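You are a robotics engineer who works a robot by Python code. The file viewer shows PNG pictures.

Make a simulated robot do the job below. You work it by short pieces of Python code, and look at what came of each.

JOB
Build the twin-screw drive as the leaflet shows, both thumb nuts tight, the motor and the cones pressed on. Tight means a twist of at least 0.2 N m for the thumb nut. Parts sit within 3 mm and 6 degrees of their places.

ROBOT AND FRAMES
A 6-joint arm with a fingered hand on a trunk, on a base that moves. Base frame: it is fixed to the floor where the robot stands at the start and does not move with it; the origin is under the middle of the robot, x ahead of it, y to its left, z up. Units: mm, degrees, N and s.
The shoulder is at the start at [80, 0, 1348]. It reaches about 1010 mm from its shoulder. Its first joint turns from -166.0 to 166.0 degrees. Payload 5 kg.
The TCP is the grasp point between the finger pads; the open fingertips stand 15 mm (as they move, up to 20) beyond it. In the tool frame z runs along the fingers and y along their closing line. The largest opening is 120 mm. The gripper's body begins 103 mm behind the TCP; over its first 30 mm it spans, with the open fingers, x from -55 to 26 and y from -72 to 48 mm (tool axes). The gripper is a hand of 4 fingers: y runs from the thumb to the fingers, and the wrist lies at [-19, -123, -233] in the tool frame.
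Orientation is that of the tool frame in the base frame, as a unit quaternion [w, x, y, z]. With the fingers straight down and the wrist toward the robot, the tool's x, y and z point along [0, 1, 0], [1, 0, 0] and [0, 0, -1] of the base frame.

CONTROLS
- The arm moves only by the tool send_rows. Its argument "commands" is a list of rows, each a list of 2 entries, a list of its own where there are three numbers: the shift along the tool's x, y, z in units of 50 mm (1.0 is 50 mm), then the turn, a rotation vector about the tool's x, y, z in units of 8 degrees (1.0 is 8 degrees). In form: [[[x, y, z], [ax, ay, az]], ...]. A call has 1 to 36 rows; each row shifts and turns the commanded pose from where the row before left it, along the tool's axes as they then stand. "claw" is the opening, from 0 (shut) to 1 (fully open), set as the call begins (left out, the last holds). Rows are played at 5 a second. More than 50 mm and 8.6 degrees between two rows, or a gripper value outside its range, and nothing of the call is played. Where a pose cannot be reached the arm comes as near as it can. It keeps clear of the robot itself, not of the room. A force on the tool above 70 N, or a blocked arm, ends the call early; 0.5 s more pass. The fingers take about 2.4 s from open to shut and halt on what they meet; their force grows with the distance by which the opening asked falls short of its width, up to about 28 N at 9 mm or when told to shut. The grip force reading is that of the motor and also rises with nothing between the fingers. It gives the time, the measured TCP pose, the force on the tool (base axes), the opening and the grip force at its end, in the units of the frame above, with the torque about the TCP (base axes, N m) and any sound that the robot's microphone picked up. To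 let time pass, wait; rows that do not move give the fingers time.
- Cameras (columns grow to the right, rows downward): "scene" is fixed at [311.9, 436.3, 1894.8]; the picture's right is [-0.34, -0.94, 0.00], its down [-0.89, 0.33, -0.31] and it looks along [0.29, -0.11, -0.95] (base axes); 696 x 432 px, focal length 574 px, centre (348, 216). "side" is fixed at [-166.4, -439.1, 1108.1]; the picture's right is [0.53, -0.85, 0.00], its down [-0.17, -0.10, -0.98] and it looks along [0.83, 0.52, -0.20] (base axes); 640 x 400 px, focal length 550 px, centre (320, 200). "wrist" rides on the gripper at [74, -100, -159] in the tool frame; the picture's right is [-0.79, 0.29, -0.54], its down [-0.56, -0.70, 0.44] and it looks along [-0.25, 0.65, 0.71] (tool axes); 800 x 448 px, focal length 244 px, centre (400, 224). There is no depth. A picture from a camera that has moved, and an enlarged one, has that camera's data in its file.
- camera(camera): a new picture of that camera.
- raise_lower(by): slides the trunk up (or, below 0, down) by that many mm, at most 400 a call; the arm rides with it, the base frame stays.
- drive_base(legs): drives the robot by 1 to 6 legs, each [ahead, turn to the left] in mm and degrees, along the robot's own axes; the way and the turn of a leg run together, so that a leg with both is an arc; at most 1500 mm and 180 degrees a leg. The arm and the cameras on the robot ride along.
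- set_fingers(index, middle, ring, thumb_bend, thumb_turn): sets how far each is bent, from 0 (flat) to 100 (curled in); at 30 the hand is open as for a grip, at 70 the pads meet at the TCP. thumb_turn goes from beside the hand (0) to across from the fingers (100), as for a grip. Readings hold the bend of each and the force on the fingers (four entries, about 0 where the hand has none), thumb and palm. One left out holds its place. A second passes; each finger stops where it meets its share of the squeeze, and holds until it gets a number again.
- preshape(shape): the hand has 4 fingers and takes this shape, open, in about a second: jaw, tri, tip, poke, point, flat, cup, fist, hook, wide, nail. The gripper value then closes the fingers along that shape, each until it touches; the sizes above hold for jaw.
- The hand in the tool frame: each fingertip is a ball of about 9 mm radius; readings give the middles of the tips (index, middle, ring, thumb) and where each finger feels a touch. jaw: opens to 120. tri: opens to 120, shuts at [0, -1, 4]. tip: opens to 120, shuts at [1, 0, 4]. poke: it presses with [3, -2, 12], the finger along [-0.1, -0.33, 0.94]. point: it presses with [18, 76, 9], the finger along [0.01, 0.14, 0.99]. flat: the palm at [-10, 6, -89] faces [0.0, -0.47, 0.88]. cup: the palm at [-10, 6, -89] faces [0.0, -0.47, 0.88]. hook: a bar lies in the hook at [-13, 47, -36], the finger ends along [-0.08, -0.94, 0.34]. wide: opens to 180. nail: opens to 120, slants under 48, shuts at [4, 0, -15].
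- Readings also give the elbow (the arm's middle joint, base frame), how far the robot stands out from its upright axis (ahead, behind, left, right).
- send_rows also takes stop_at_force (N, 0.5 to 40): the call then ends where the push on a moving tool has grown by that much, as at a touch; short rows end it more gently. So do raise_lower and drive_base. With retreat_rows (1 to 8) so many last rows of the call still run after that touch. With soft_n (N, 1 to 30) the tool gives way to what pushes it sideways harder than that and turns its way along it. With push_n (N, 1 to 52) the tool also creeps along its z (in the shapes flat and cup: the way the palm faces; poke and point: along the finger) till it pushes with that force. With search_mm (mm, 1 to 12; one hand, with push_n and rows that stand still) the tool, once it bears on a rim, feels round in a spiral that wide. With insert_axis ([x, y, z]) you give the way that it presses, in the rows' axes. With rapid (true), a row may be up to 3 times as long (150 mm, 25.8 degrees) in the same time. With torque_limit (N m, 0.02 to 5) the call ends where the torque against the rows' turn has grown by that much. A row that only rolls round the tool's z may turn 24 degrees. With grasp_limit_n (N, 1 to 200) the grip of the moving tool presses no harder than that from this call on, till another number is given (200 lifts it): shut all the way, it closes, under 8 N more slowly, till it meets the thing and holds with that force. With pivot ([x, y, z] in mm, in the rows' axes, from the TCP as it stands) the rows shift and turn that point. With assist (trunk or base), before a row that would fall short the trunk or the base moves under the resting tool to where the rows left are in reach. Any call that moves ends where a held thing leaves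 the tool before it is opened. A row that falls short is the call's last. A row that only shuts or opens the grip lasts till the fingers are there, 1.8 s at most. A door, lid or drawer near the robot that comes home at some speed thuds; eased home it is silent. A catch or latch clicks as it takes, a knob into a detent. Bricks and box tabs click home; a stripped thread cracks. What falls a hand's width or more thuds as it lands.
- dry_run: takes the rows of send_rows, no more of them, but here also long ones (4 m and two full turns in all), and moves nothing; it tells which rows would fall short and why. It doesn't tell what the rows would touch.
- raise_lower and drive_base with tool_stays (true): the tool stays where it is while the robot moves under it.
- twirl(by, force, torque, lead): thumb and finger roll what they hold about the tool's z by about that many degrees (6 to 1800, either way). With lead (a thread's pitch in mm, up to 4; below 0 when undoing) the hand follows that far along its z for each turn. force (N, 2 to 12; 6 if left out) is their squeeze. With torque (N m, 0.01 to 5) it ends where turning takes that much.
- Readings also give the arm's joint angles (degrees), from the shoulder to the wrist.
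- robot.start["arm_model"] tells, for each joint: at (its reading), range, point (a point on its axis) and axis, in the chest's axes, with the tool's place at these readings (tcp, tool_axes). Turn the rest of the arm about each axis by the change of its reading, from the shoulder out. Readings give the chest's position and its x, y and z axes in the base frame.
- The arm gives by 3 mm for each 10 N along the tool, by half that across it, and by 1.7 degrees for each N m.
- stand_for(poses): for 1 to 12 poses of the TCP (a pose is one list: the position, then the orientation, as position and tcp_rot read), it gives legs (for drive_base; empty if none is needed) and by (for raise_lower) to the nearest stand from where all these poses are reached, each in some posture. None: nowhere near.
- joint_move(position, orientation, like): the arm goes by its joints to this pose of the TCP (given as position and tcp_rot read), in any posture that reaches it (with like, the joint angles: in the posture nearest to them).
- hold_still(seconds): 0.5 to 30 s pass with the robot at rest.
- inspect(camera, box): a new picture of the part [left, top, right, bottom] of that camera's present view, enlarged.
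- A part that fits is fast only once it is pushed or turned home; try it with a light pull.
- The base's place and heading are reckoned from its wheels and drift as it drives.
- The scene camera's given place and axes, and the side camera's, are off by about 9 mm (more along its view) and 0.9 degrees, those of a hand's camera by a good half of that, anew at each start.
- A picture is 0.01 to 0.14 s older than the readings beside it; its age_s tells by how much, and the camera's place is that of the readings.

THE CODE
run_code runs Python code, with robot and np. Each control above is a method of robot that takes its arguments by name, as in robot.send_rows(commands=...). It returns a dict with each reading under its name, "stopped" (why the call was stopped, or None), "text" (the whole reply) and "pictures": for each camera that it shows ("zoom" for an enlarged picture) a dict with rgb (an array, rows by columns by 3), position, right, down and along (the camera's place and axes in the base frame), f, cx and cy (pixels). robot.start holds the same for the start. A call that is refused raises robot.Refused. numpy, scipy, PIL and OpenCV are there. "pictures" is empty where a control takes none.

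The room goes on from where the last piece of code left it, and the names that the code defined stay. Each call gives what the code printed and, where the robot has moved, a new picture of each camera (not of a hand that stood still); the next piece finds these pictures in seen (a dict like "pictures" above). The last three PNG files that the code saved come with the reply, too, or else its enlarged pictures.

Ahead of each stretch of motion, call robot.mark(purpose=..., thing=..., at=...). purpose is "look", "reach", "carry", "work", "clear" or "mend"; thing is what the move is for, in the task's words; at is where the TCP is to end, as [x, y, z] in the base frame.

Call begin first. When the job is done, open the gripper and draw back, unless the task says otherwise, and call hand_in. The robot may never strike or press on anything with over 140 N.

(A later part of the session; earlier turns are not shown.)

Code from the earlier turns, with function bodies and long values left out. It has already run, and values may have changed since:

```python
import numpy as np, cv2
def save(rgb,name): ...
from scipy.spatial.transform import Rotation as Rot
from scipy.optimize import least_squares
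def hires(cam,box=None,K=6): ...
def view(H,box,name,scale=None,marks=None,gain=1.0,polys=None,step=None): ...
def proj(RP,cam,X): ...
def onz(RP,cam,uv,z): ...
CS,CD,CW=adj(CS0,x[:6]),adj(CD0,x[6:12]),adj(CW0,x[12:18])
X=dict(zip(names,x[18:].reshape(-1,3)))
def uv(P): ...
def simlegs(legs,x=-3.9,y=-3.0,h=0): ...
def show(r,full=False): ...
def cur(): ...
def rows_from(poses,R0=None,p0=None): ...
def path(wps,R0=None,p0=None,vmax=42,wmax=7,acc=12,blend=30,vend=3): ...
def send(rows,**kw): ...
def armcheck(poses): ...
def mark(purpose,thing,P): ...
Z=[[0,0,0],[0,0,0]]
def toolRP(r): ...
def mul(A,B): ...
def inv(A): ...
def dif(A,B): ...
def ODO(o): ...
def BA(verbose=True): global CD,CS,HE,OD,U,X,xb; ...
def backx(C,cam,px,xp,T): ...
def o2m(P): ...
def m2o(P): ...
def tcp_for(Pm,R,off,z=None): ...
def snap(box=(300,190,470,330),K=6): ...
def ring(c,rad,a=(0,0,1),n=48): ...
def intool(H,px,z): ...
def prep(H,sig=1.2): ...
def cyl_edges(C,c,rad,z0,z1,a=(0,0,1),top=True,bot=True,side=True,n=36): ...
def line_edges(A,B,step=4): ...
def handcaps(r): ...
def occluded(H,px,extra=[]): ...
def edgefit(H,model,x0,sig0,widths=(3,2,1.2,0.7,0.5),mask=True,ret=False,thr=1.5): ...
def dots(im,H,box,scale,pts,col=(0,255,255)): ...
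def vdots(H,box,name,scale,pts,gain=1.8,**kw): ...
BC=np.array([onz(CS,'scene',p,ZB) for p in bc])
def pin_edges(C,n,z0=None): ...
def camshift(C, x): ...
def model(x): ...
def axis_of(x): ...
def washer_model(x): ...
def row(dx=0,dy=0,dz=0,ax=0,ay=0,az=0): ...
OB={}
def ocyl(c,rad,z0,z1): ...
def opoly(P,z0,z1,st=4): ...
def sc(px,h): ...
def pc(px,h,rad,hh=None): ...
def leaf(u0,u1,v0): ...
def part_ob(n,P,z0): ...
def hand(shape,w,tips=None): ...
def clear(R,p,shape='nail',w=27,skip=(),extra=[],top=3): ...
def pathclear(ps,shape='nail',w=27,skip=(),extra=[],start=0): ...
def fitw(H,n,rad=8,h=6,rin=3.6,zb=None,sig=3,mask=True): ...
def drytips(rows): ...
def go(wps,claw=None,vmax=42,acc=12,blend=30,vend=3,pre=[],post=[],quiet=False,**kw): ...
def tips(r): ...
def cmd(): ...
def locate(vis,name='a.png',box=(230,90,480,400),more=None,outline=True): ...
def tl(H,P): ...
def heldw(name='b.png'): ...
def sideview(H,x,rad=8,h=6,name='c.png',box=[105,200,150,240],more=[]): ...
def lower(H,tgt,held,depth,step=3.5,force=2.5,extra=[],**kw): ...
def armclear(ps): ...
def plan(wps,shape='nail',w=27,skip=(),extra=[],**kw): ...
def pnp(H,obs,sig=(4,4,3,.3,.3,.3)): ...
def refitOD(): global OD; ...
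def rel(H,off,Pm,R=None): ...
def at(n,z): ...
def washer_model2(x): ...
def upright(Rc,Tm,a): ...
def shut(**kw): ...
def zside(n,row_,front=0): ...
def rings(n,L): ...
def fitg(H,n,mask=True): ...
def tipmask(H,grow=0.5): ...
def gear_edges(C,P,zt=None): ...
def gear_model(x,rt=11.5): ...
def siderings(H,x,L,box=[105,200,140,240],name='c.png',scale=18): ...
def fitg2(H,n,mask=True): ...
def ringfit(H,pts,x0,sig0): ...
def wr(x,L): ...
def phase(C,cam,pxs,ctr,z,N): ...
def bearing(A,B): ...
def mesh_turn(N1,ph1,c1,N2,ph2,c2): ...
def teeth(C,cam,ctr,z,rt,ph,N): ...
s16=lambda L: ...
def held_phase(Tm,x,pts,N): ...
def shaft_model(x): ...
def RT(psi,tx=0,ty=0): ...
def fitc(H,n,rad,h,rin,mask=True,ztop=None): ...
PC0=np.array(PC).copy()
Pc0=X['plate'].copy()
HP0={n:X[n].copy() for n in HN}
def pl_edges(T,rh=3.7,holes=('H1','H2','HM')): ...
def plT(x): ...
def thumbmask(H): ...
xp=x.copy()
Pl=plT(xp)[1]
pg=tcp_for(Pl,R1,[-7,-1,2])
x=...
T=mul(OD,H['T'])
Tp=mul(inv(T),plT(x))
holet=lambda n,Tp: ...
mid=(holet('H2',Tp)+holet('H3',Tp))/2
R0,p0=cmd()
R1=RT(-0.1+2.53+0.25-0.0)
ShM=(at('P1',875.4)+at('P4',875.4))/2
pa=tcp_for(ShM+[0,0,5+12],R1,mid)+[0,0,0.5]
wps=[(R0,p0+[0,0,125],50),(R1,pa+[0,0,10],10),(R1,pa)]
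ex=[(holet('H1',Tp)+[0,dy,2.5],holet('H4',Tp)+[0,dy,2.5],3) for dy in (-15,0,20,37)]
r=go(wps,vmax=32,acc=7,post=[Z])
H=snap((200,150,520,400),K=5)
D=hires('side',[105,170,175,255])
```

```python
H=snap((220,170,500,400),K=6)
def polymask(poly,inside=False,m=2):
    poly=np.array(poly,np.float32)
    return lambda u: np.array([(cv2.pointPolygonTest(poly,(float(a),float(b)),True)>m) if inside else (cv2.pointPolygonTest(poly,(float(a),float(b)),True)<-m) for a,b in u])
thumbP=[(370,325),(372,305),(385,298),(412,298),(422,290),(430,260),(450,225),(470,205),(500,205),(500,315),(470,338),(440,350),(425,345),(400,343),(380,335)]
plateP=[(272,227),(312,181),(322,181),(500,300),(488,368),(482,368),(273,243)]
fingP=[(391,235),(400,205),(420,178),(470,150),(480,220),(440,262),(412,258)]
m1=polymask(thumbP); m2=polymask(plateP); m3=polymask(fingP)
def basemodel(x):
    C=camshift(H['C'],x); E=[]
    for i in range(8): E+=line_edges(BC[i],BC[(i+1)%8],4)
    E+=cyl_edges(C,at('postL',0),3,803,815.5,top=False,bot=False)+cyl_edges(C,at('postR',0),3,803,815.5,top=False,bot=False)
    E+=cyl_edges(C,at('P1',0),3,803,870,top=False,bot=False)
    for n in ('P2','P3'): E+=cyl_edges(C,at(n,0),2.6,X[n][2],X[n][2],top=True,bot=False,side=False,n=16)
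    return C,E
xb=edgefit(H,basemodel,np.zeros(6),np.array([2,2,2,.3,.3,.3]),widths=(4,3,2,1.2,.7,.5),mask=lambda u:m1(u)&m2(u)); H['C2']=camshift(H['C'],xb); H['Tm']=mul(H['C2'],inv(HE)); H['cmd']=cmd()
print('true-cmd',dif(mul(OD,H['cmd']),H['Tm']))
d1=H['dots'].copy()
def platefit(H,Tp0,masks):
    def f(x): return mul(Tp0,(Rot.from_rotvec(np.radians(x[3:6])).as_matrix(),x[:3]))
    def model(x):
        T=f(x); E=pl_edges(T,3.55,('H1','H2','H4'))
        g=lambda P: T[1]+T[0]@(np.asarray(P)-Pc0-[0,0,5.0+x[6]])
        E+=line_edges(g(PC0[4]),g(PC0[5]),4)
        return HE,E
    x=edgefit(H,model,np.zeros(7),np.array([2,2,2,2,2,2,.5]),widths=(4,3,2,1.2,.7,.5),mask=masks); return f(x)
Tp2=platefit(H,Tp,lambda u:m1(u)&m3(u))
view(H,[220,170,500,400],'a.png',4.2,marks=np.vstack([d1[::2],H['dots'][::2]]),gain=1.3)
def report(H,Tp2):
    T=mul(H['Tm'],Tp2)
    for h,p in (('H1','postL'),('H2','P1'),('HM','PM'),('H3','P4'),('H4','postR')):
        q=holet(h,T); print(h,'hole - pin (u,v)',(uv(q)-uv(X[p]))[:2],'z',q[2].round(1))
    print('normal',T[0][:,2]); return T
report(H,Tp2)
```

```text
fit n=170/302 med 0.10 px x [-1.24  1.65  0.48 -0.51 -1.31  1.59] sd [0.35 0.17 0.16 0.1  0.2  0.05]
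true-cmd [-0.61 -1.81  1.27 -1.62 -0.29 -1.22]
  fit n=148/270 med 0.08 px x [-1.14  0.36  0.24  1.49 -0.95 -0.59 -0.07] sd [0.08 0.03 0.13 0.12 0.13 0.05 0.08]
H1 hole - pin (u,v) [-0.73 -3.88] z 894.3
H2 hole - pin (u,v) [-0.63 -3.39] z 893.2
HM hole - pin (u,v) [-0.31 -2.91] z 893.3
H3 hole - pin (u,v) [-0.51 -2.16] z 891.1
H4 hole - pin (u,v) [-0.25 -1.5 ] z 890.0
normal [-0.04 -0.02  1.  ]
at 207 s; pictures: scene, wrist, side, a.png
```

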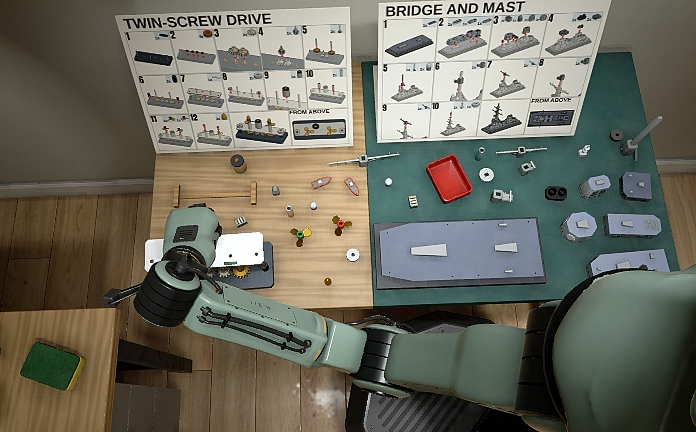

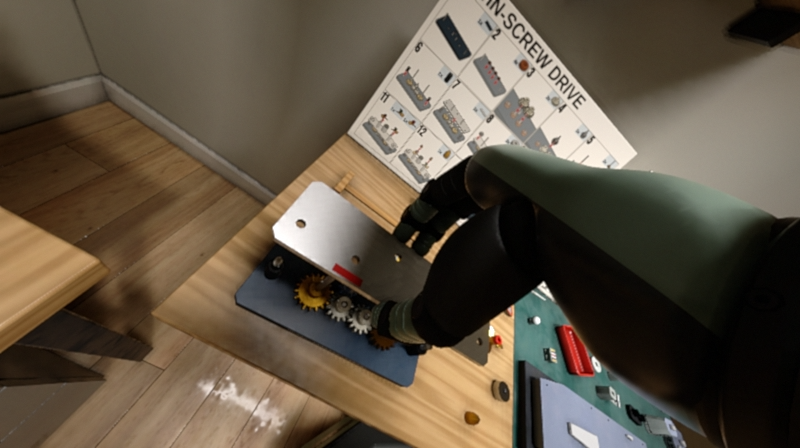

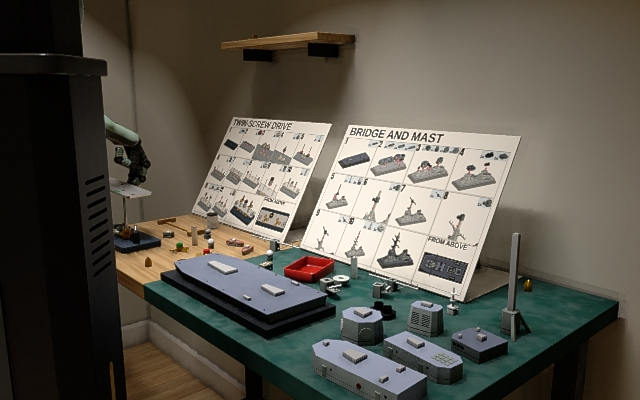

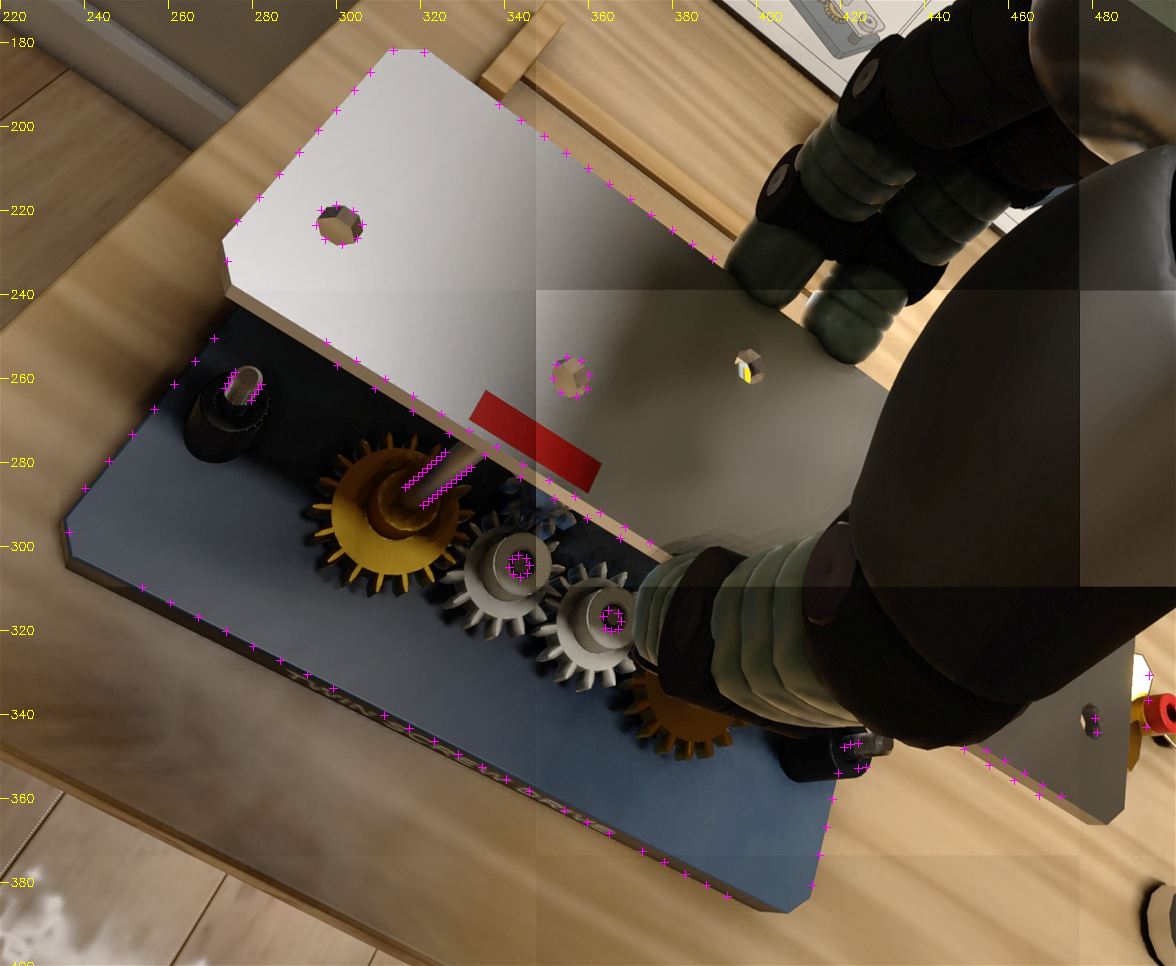

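```python
ims=[view(H,b,None,12,gain=1.8) for b in ([225,280,255,310],[392,365,422,395],[262,245,292,275],[405,332,435,362],[335,292,365,322],[465,335,495,372][:3]+[365],[265,220,295,250],[300,172,330,202],[465,345,495,375])]
im=np.vstack([np.hstack(ims[i:i+3]) for i in (0,3,6)]); save(im,'a.png')
print(np.round([uv(p) for p in BC],1)); print(proj(H['C'],'wrist',np.array(BC)))
print(proj(H['C'],'wrist',np.array([X[n] for n in ('postL','P2','P3','postR')])))
```

```text
[[865.7 485.3 777. ]
 [664.4 494.4 777. ]
 [658.2 488.8 777. ]
 [655.  409.1 777. ]
 [660.4 403.2 777. ]
 [861.1 393.9 777. ]
 [867.8 399.3 777. ]
 [871.6 478.9 777. ]]
[[293.27 230.52]
 [425.48 310.84]
 [427.88 316.91]
 [413.17 382.61]
 [408.05 386.35]
 [237.16 303.03]
 [234.74 294.13]
 [285.28 231.39]]
[[278.06 260.1 ]
 [343.64 304.11]
 [365.87 316.36]
 [431.35 345.85]]
at 207 s; pictures: a.png
```

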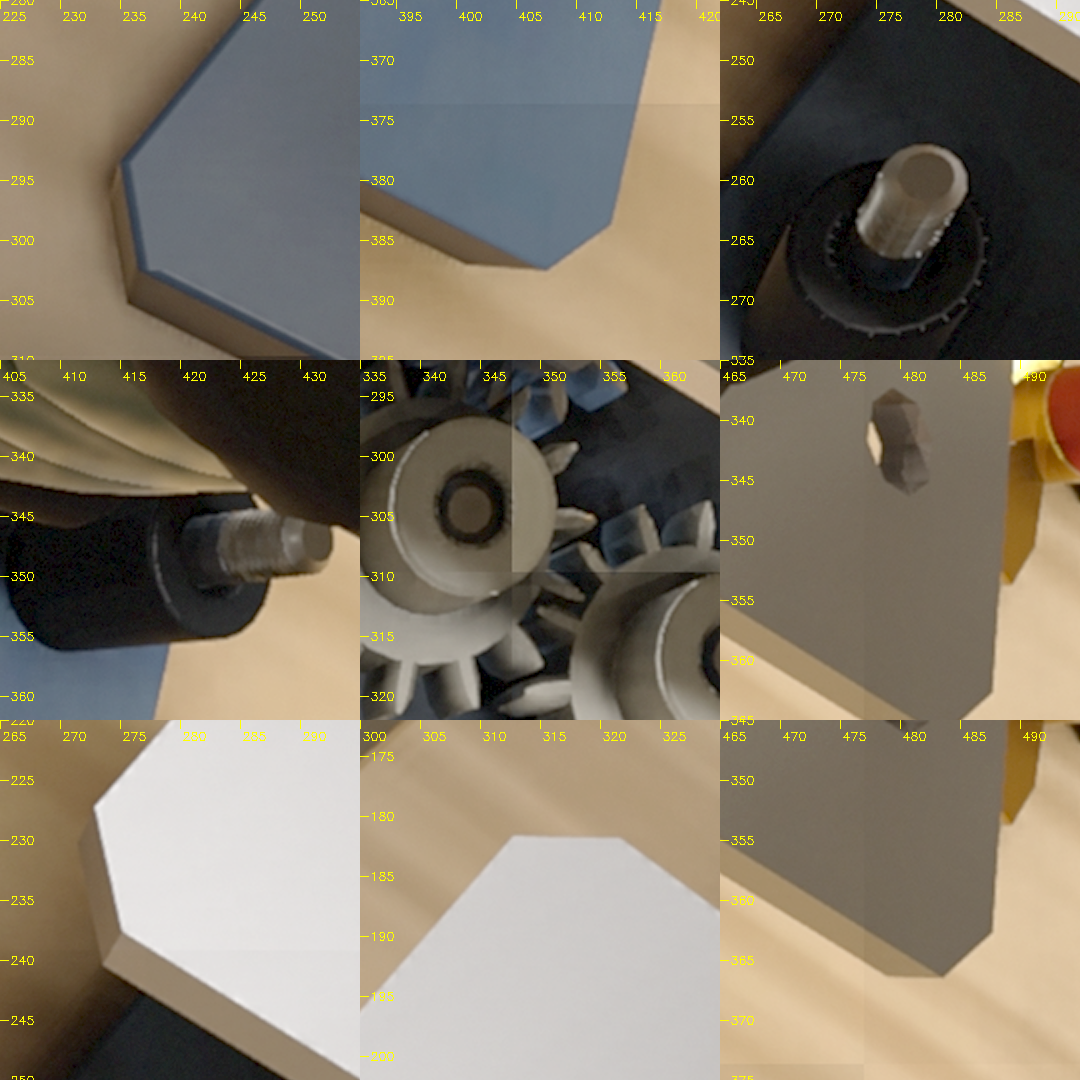

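```python
PL={'c0':(99,29),'c1':(-99,29),'c2':(-104,24),'c3':(-104,-24),'c4':(-99,-29),'c5':(99,-29),'c6':(104,-24),'c7':(104,24),'H1':(92,-11),'H2':(46,-11),'HM':(14,13),'H3':(-46,-11),'H4':(-92,-11)}
PL={k:np.array([a,b,0.]) for k,(a,b) in PL.items()}   # plate frame: like the tool frame (x left, y back, z down), top face z=0
for i in range(8): X['B%d'%i]=np.array(BC[i],float)
H=pnp(H,{'B6':(235.0,293.5),'B5':(236.9,302.8),'B4':(407.5,387.3),'B3':(413.0,383.6),'postL':(279.1,259.8),'postR':(431.0,346.9),'P2':(343.7,304.2)}); H['cmd']=cmd()
print('true-cmd',dif(mul(OD,H['cmd']),H['Tm']),'true-meas',dif(mul(OD,H['T']),H['Tm']))
def rv(x): return Rot.from_rotvec(np.radians(x[3:6])).as_matrix(),np.array(x[:3])
def plate_pts(obs,x0,sig=(3,3,2,3,3,3)):
    def res(x):
        T=rv(x); return np.r_[((proj(HE,'wrist',np.array([T[1]+T[0]@PL[n] for n in obs]))-np.array(list(obs.values())))/0.2).ravel(),(x-x0)/np.array(sig)]
    s=least_squares(res,x0); print('  plate',s.x,'sd',np.sqrt(np.diag(np.linalg.inv(s.jac.T@s.jac))),(s.fun[:-6]*.2).round(1)); return s.x
xq=plate_pts({'c7':(312.8,181.6),'c0':(321.7,181.8),'c6':(272.8,227.1),'c5':(275.1,237.7),'c4':(483.6,366.3),'c3':(487.7,362.6),'H1':(300.6,223.4),'H4':(479.6,341.6),'H2':(355.6,259.8),'HM':(398.3,257.1)},np.array([-7.5,-2.3,2,0,0,0]))
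def report(H,xq):
    T=mul(H['Tm'],rv(xq))
    for h,p in (('H1','postL'),('H2','P1'),('HM','PM'),('H3','P4'),('H4','postR')):
        q=T[1]+T[0]@(PL[h]+[0,0,5]); print(h,'hole - pin (u,v)',(uv(q)-uv(X[p]))[:2],'z bottom',q[2].round(1))
    print('normal',-T[0][:,2]); return T
T=report(H,xq)
P=[T[1]+T[0]@PL[n] for n in PL]
D=hires('side',[105,170,165,255])
sh=[proj(CD,'side',ring(at('P4',z),3,np.array([0,0,1.]))) for z in (805,835,860,875)]+[proj(CD,'side',ring(at('postR',z),3,np.array([0,0,1.]))) for z in (815,)]
view(D,[105,170,165,255],'c.png',12,gain=1.8,marks=proj(CD,'side',np.array(P)),polys=sh)
sh=[proj(H['C2'],'wrist',ring(at('P1',z),3,np.array([0,0,1.]))) for z in (805,820,835,875)]
view(H,[300,245,370,305],'a.png',12,gain=1.8,polys=sh)
```

```text
pnp [ 0.18  0.87 -0.17 -0.36 -0.1   0.34] [-0.1  0.1  0.4 -0.2  0.1  0.  -0.3 -0.  -0.4 -0.   0.2 -0.1  0.1  0.2]
true-cmd [-0.87 -0.38  1.77 -0.41 -0.47  0.03] true-meas [ 0.85 -0.02  0.16 -0.19 -0.32 -0.34]
  plate [-7.22 -2.54  3.31 -1.    2.87 -0.04] sd [0.05 0.13 0.17 0.34 0.16 0.08] [-0.2  0.1 -0.1  0.  -0.   0.1 -0.1 -0.2 -0.2  0.1 -0.1 -0.   0.2  0.2  0.3  0.   0.  -0.1  0.2  0. ]
H1 hole - pin (u,v) [-0.23 -0.25] z bottom 888.4
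H2 hole - pin (u,v) [-0.16 -0.45] z bottom 886.5
HM hole - pin (u,v) [-0.18 -0.32] z bottom 885.8
H3 hole - pin (u,v) [-0.11 -0.46] z bottom 882.7
H4 hole - pin (u,v) [ 0.03 -0.44] z bottom 880.8
normal [-0.03 -0.03  1.  ]
at 207 s; pictures: scene, wrist, side, c.png, a.png
```

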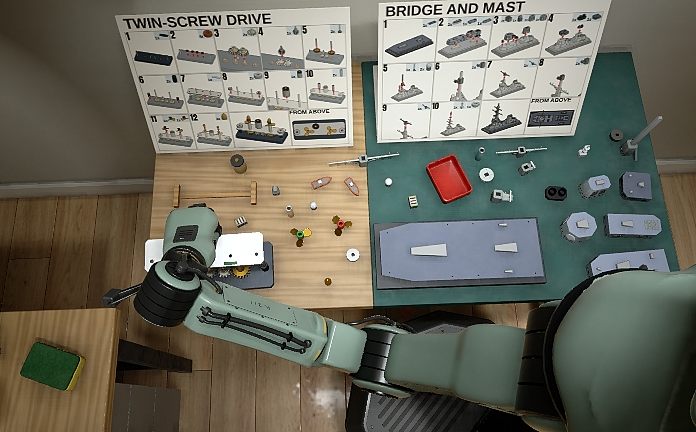

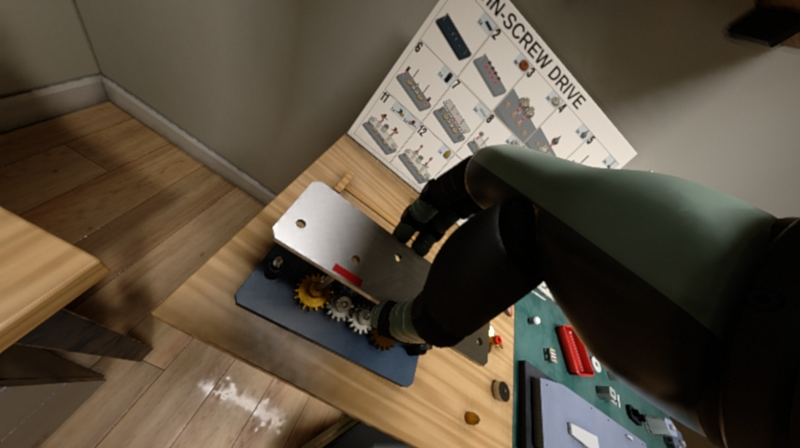

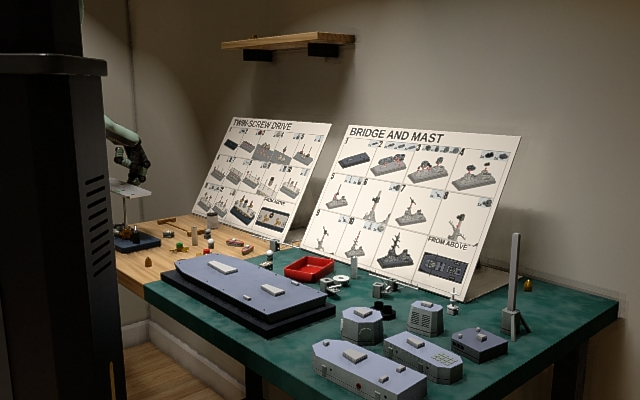

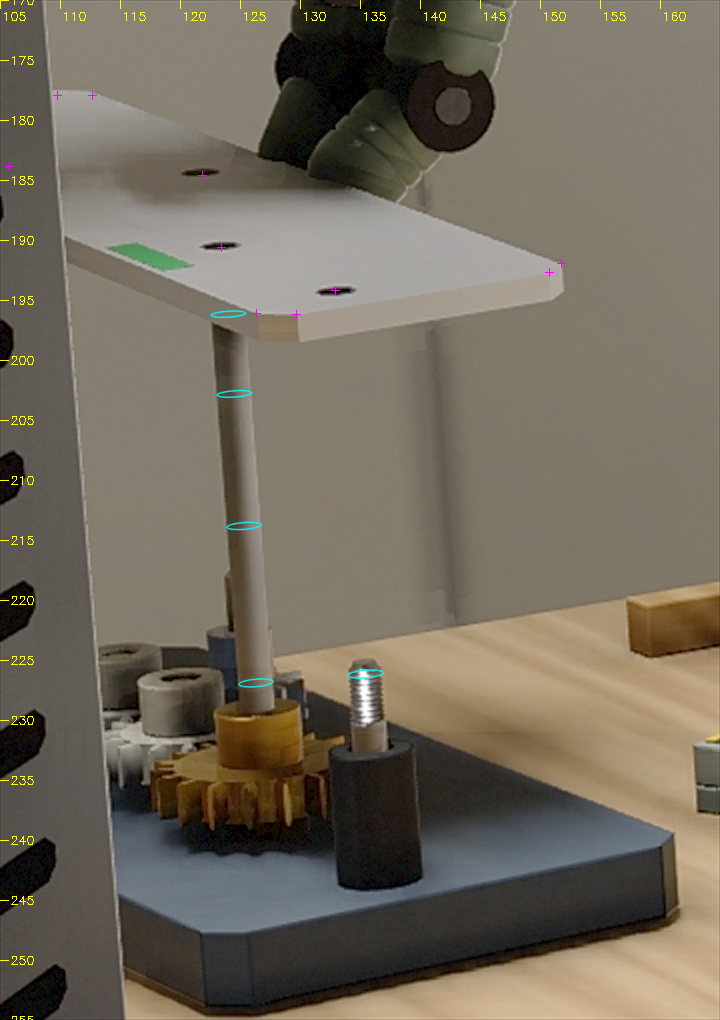

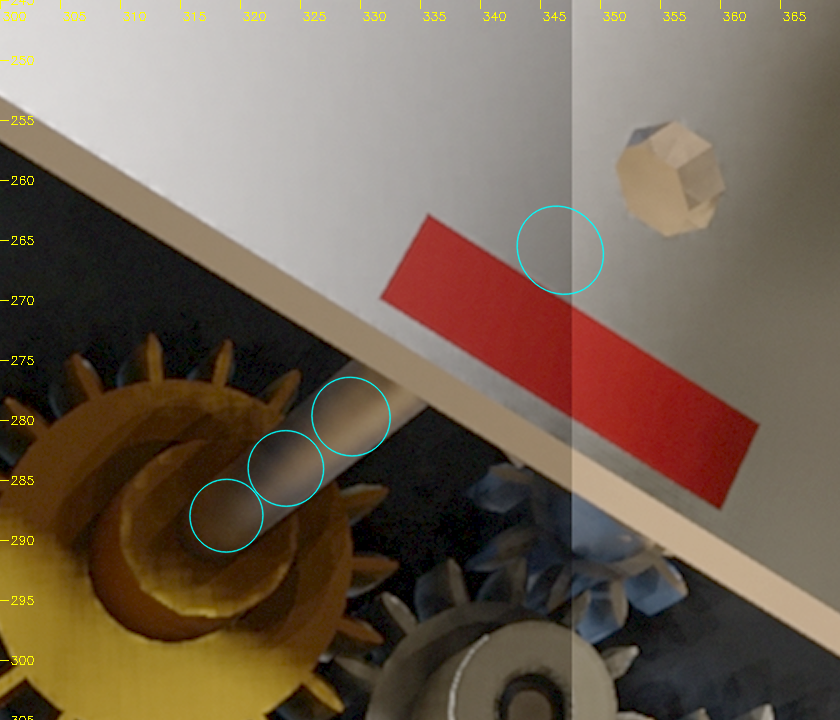

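```python
def plate_target(zb):
    ex=(X['postL']-X['postR']); ex[2]=0; ex/=np.linalg.norm(ex); ez=np.array([0,0,-1.]); ey=np.cross(ez,ex)
    R=np.stack([ex,ey,ez],1); c=(X['P1']+X['P4']+X['postL']+X['postR'])/4; c[2]=zb+5
    return R,c+ey*11
def plate_move(H,xq,zb):
    """rows' shift and turn (tool axes) that bring the plate to its target with its bottom at zb"""
    Tt=mul(plate_target(zb),inv(rv(xq))); D=mul(inv(H['Tm']),Tt); return D[1],np.degrees(Rot.from_matrix(D[0]).as_rotvec())
d,w=plate_move(H,xq,875.4+4); print(d,w)
r=send([row(*(d/2),*(w/2))]*2+[Z]); show(r); tips(r); print(cur()[1]-cmd()[1])
H=snap((220,170,500,400),K=6)
def corners(H,xq0):
    Cg=H['C']; T=rv(xq0)
    pb=proj(Cg,'wrist',np.array([X[n] for n in ('B6','B4','postL','postR','P2')])); pp=proj(HE,'wrist',np.array([T[1]+T[0]@PL[n] for n in ('c7','c6','c4','H4')]))
    cs=list(pb+[[0,4],[3,-2],[0,0],[0,0],[0,0]])+list(pp+[[5,0],[0,6],[2,-2],[0,0]])
    ims=[view(H,[int(c[0])-14,int(c[1])-14,int(c[0])+14,int(c[1])+14],None,13,gain=1.8) for c in cs]
    save(np.vstack([np.hstack(ims[i:i+3]) for i in (0,3,6)]),'a.png')
corners(H,xq)
```

```text
[0.51 0.55 5.83] [ 1.36 -2.39 -0.11]
t 207.5 uvz [767.5  451.77 889.8 ] F [0.0, -0.1, -1.2] M [0.01, 0.01, -0.02] w 51.6 gf 10.2 stopped None
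  tips [11.5, 33.8, 5.0] [-0.5, -37.9, 4.1] touch [[11.0, 26.6, 5.0], [-11.0, 27.1, 5.3], -, [-0.6, -31.1, 4.3]] ff [4.7, 4.3, 0.0, 0.0, 8.9, 0.1]
[ 0.16 -0.45  1.08]
at 208 s; pictures: scene, wrist, side, a.png
```

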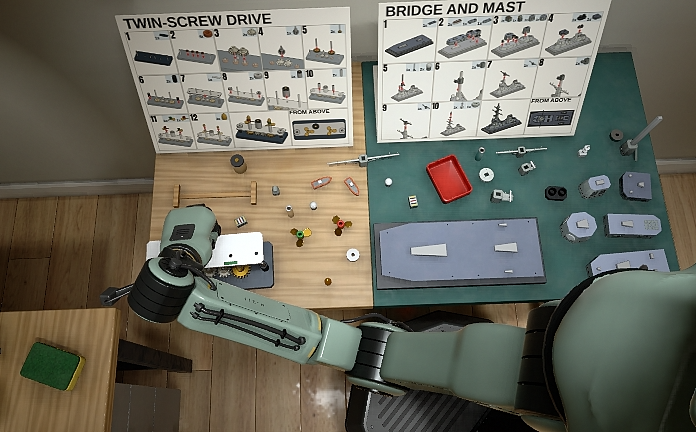

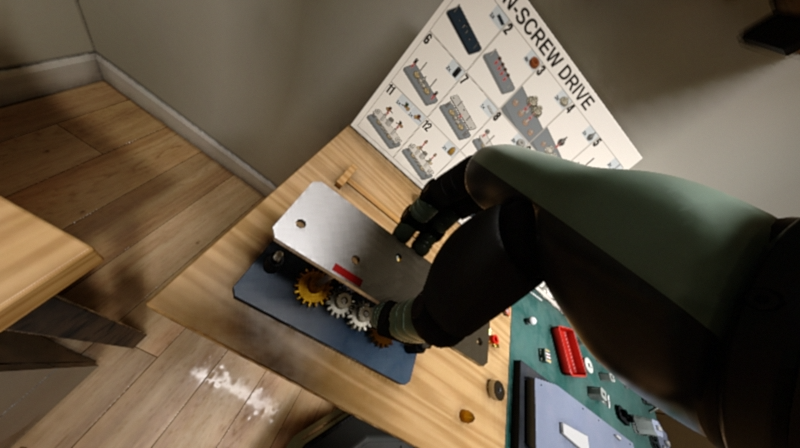

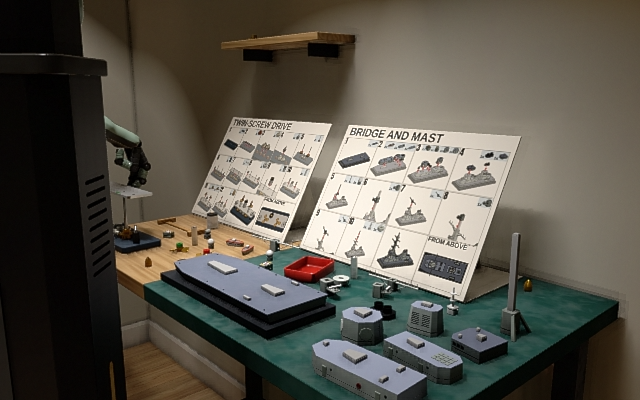

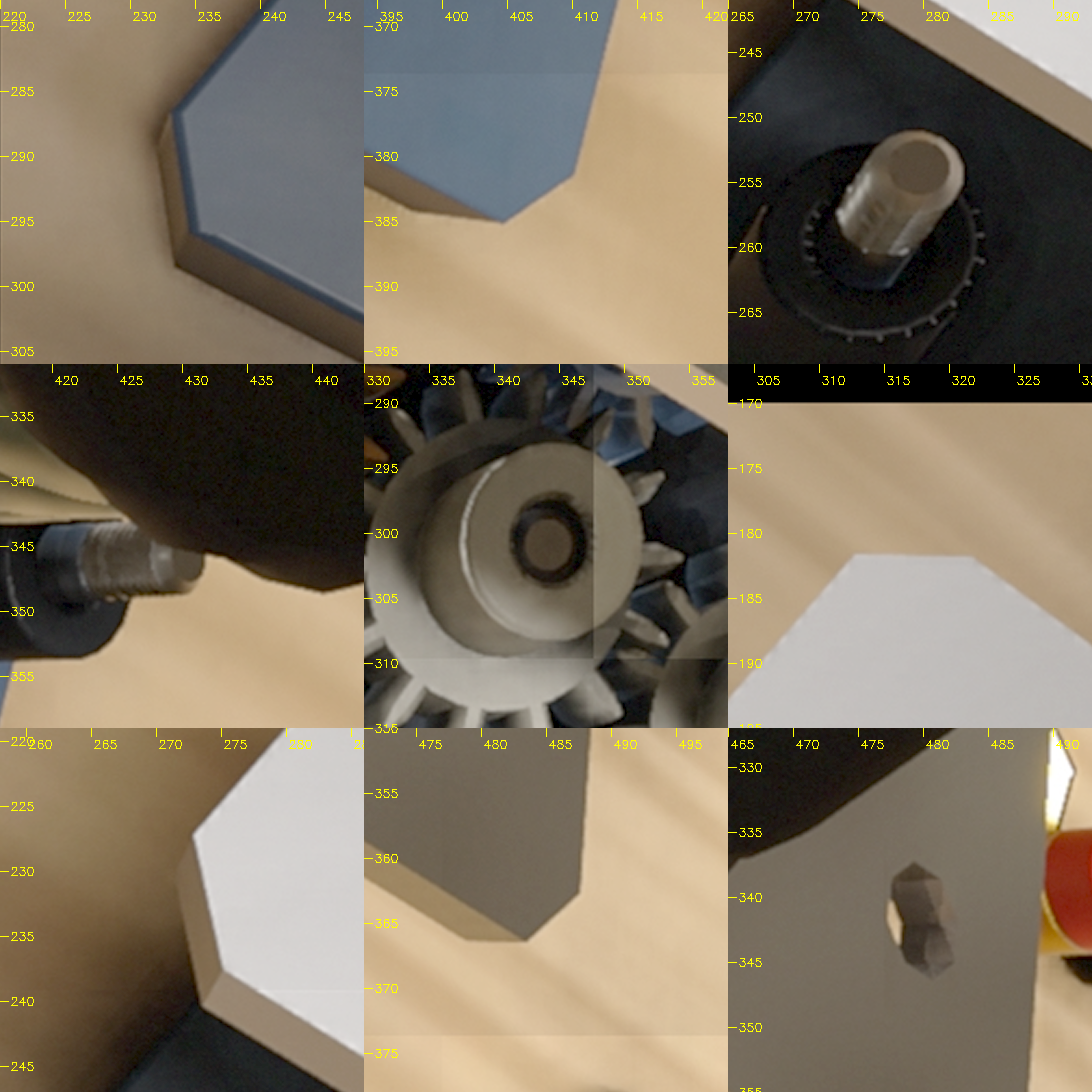

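```python
H=pnp(H,{'B6':(233.1,286.7),'B5':(234.8,296.1),'B4':(404.7,385.1),'B3':(410.2,381.4),'postL':(279.7,253.8),'postR':(430.1,345.9),'P2':(344.2,300.7)}); H['cmd']=cmd()
print('true-cmd',dif(mul(OD,H['cmd']),H['Tm']),'true-meas',dif(mul(OD,H['T']),H['Tm']))
T=report(H,xq); print(plate_move(H,xq,875.4+4))
D=hires('side',[105,170,165,215]); P=[T[1]+T[0]@PL[n] for n in PL]
sh=[proj(CD,'side',ring(at('P4',z),3,np.array([0,0,1.]))) for z in (835,860,875)]
view(D,[105,170,165,215],'c.png',16,gain=1.8,marks=proj(CD,'side',np.array(P)),polys=sh)
```

```text
pnp [-0.02 -0.19 -1.95 -0.61 -0.1   0.22] [-0.1  0.   0.5 -0.1  0.1 -0.  -0.2  0.  -0.3  0.   0.3 -0.  -0.2  0.1]
true-cmd [-0.58  0.03  1.49 -0.48 -0.52 -0.33] true-meas [-0.14  0.09  1.93 -0.26 -0.57 -0.2 ]
H1 hole - pin (u,v) [ 0.22 -0.16] z bottom 879.3
H2 hole - pin (u,v) [ 0.26 -0.  ] z bottom 879.3
HM hole - pin (u,v) [0.43 0.37] z bottom 879.4
H3 hole - pin (u,v) [0.27 0.69] z bottom 879.4
H4 hole - pin (u,v) [0.38 1.06] z bottom 879.4
normal [-0.  0.  1.]
(array([-0.36, -0.35, -0.02]), array([0.09, 0.06, 0.38]))
at 208 s; pictures: scene, wrist, side, c.png
```

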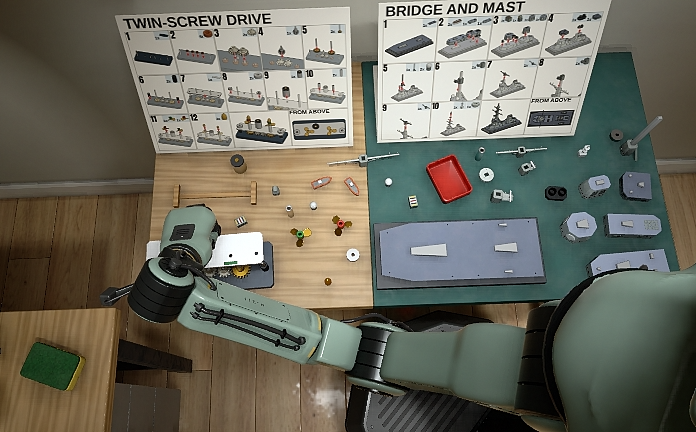

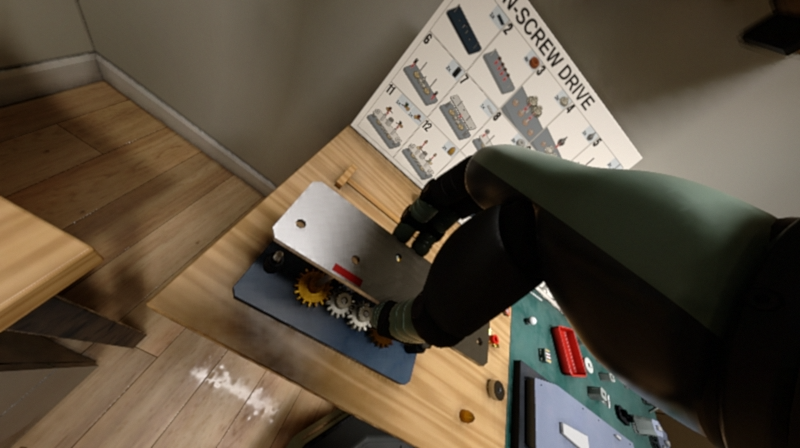

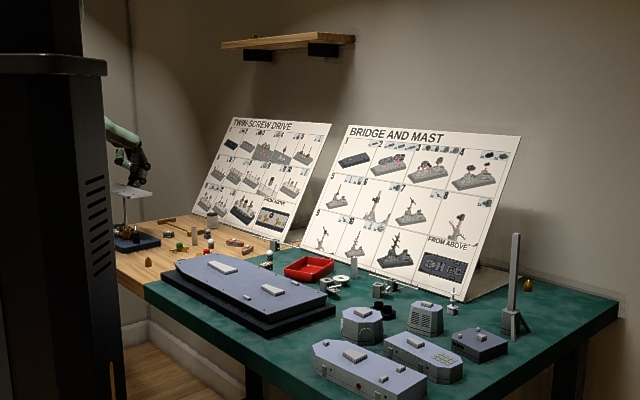

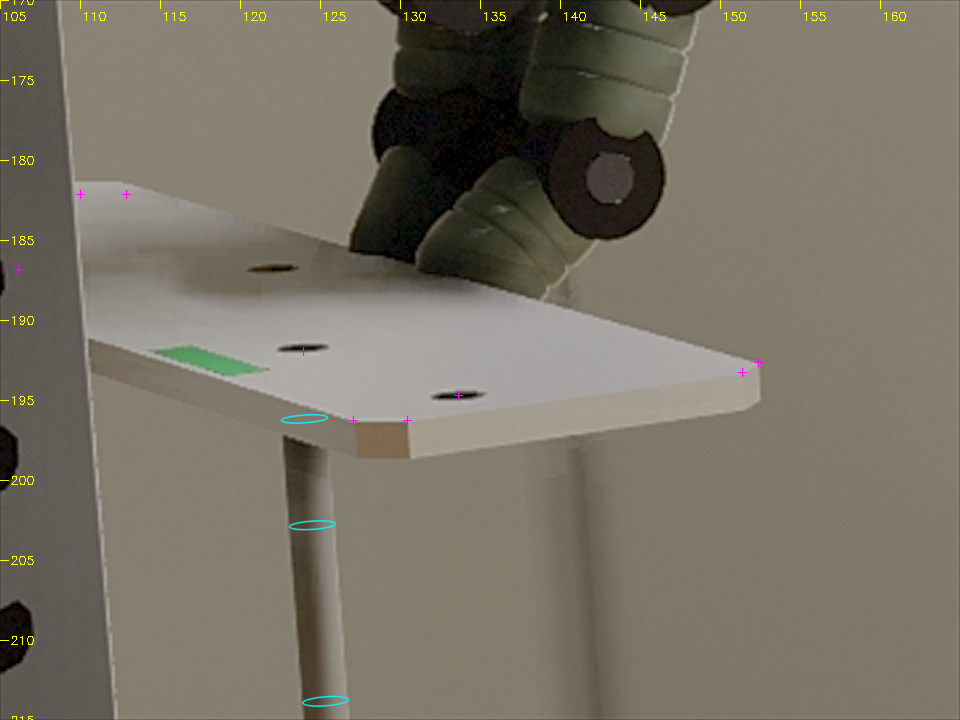

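```python
d,w=plate_move(H,xq,875.4+2.5); dn=H['Tm'][0].T@np.array([0,0,-1.])
r=send([row(*d,*w)]+[row(*(dn*1.8))]*6,stop_at_force=2); show(r); tips(r); print(cur()[1]-cmd()[1])
H=snap((260,170,500,380),K=5); T0=rv(xq)
view(H,[260,170,500,380],'a.png',4.5,gain=1.5,marks=proj(HE,'wrist',np.array([T0[1]+T0[0]@PL[n] for n in PL])))
D=hires('side',[105,170,165,215]);view(D,[105,170,165,215],'c.png',14,gain=1.8)
```

```text
t 209.3 uvz [767.36 448.98 876.4 ] F [0.4, 0.0, -1.6] M [-0.01, -0.04, 0.01] w 51.6 gf 10.1 stopped None
  tips [11.5, 33.8, 5.0] [-0.5, -37.9, 4.1] touch [[11.2, 27.1, 6.2], [-11.0, 27.2, 4.8], -, [-0.5, -30.6, 4.5]] ff [4.9, 4.4, 0.0, 0.1, 8.8, 0.0]
[-1.83  0.45 -0.08]
at 209 s; pictures: scene, wrist, side, a.png, c.png
```

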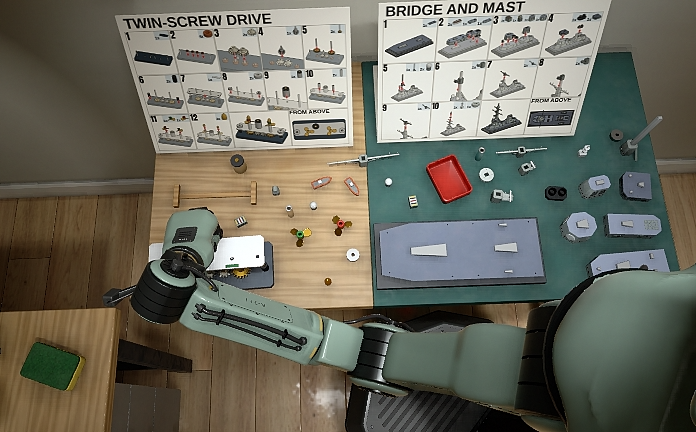

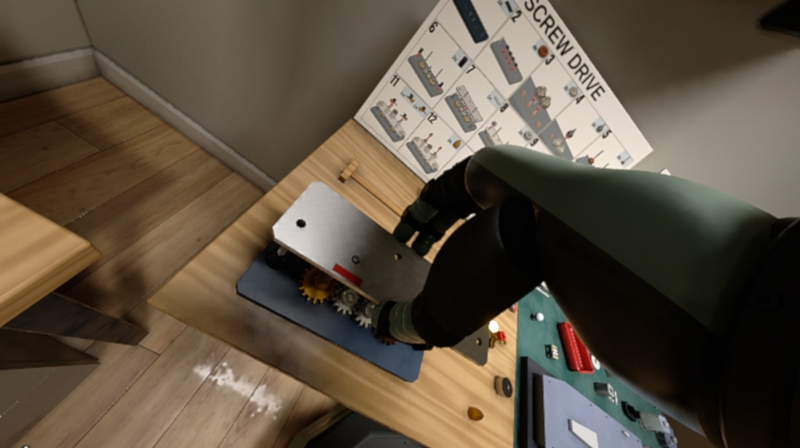

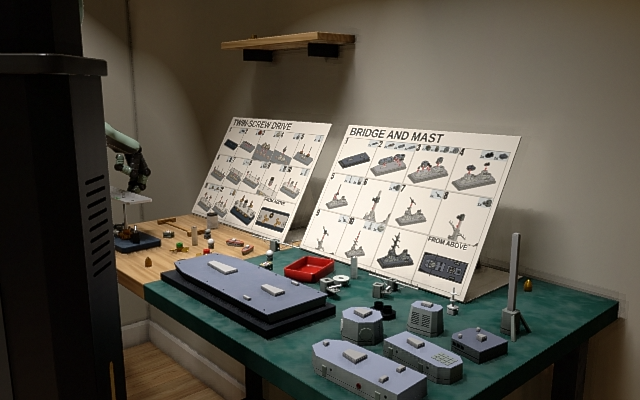

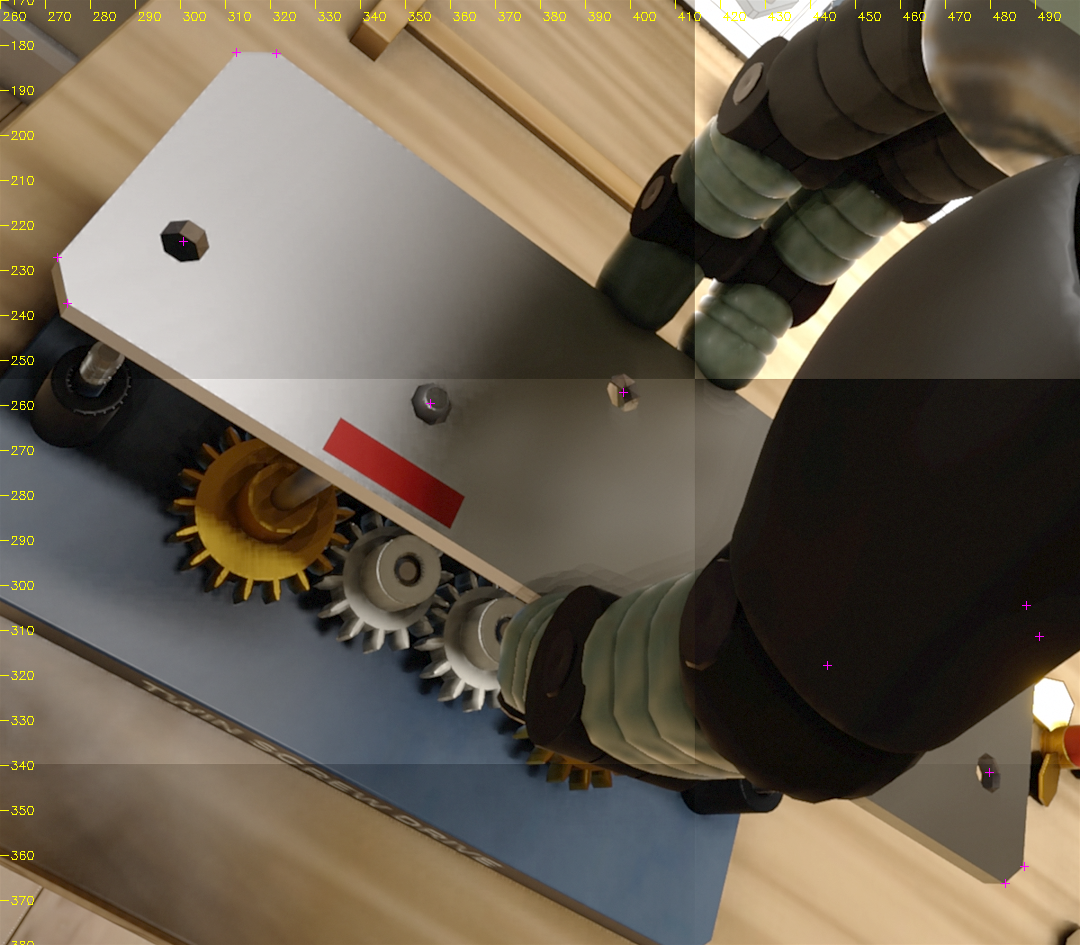

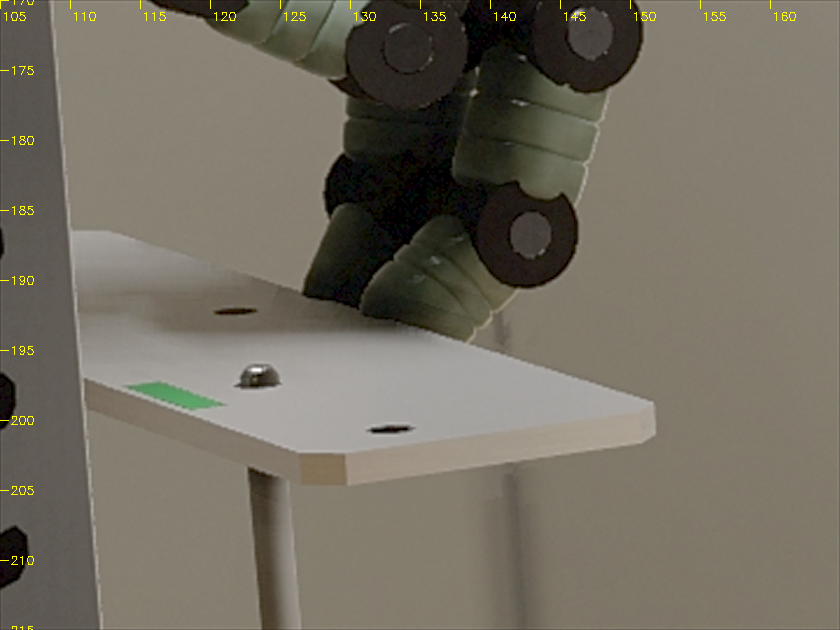

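```python
rows=[row(*(dn*4.2+[0,0.5,0]))]*2+[row(*(dn*4.8))]*7+[row(*(dn*3))]
r=send(rows,stop_at_force=2.5); show(r); tips(r); print(cur()[1]-cmd()[1])
H=snap((230,170,500,400),K=6)
def corners2(H,xq0,bn=('B6','B4'),pn=('c7','c6','c4','H4')):
    T=rv(xq0)
    pb=proj(H['C'],'wrist',np.array([X[n] for n in bn])); pp=proj(HE,'wrist',np.array([T[1]+T[0]@PL[n] for n in pn]))
    cs=list(pb+[[0,4],[3,-2]])+list(pp+[[5,0],[0,6],[2,-2],[0,0]])
    ims=[view(H,[int(c[0])-14,int(c[1])-14,int(c[0])+14,int(c[1])+14],None,13,gain=1.8) for c in cs]
    save(np.vstack([np.hstack(ims[i:i+3]) for i in (0,3)]),'b.png')
corners2(H,xq); view(H,[230,170,500,400],'a.png',4,gain=1.5)
D=hires('side',[105,190,165,255]);view(D,[105,190,165,255],'c.png',14,gain=1.8)
```

```text
t 211.6 uvz [767.78 451.99 831.5 ] F [0.2, -0.7, -2.2] M [0.02, 0.01, 0.01] w 51.6 gf 10.5 stopped None
  tips [11.5, 33.8, 5.0] [-0.5, -37.9, 4.1] touch [[11.1, 26.9, 5.0], [-11.2, 27.0, 5.2], -, [0.6, -31.6, 5.0]] ff [4.8, 4.2, 0.1, 0.0, 8.7, 0.0]
[ 0.42 -0.05  0.27]
at 212 s; pictures: scene, wrist, side, b.png, a.png, c.png
```

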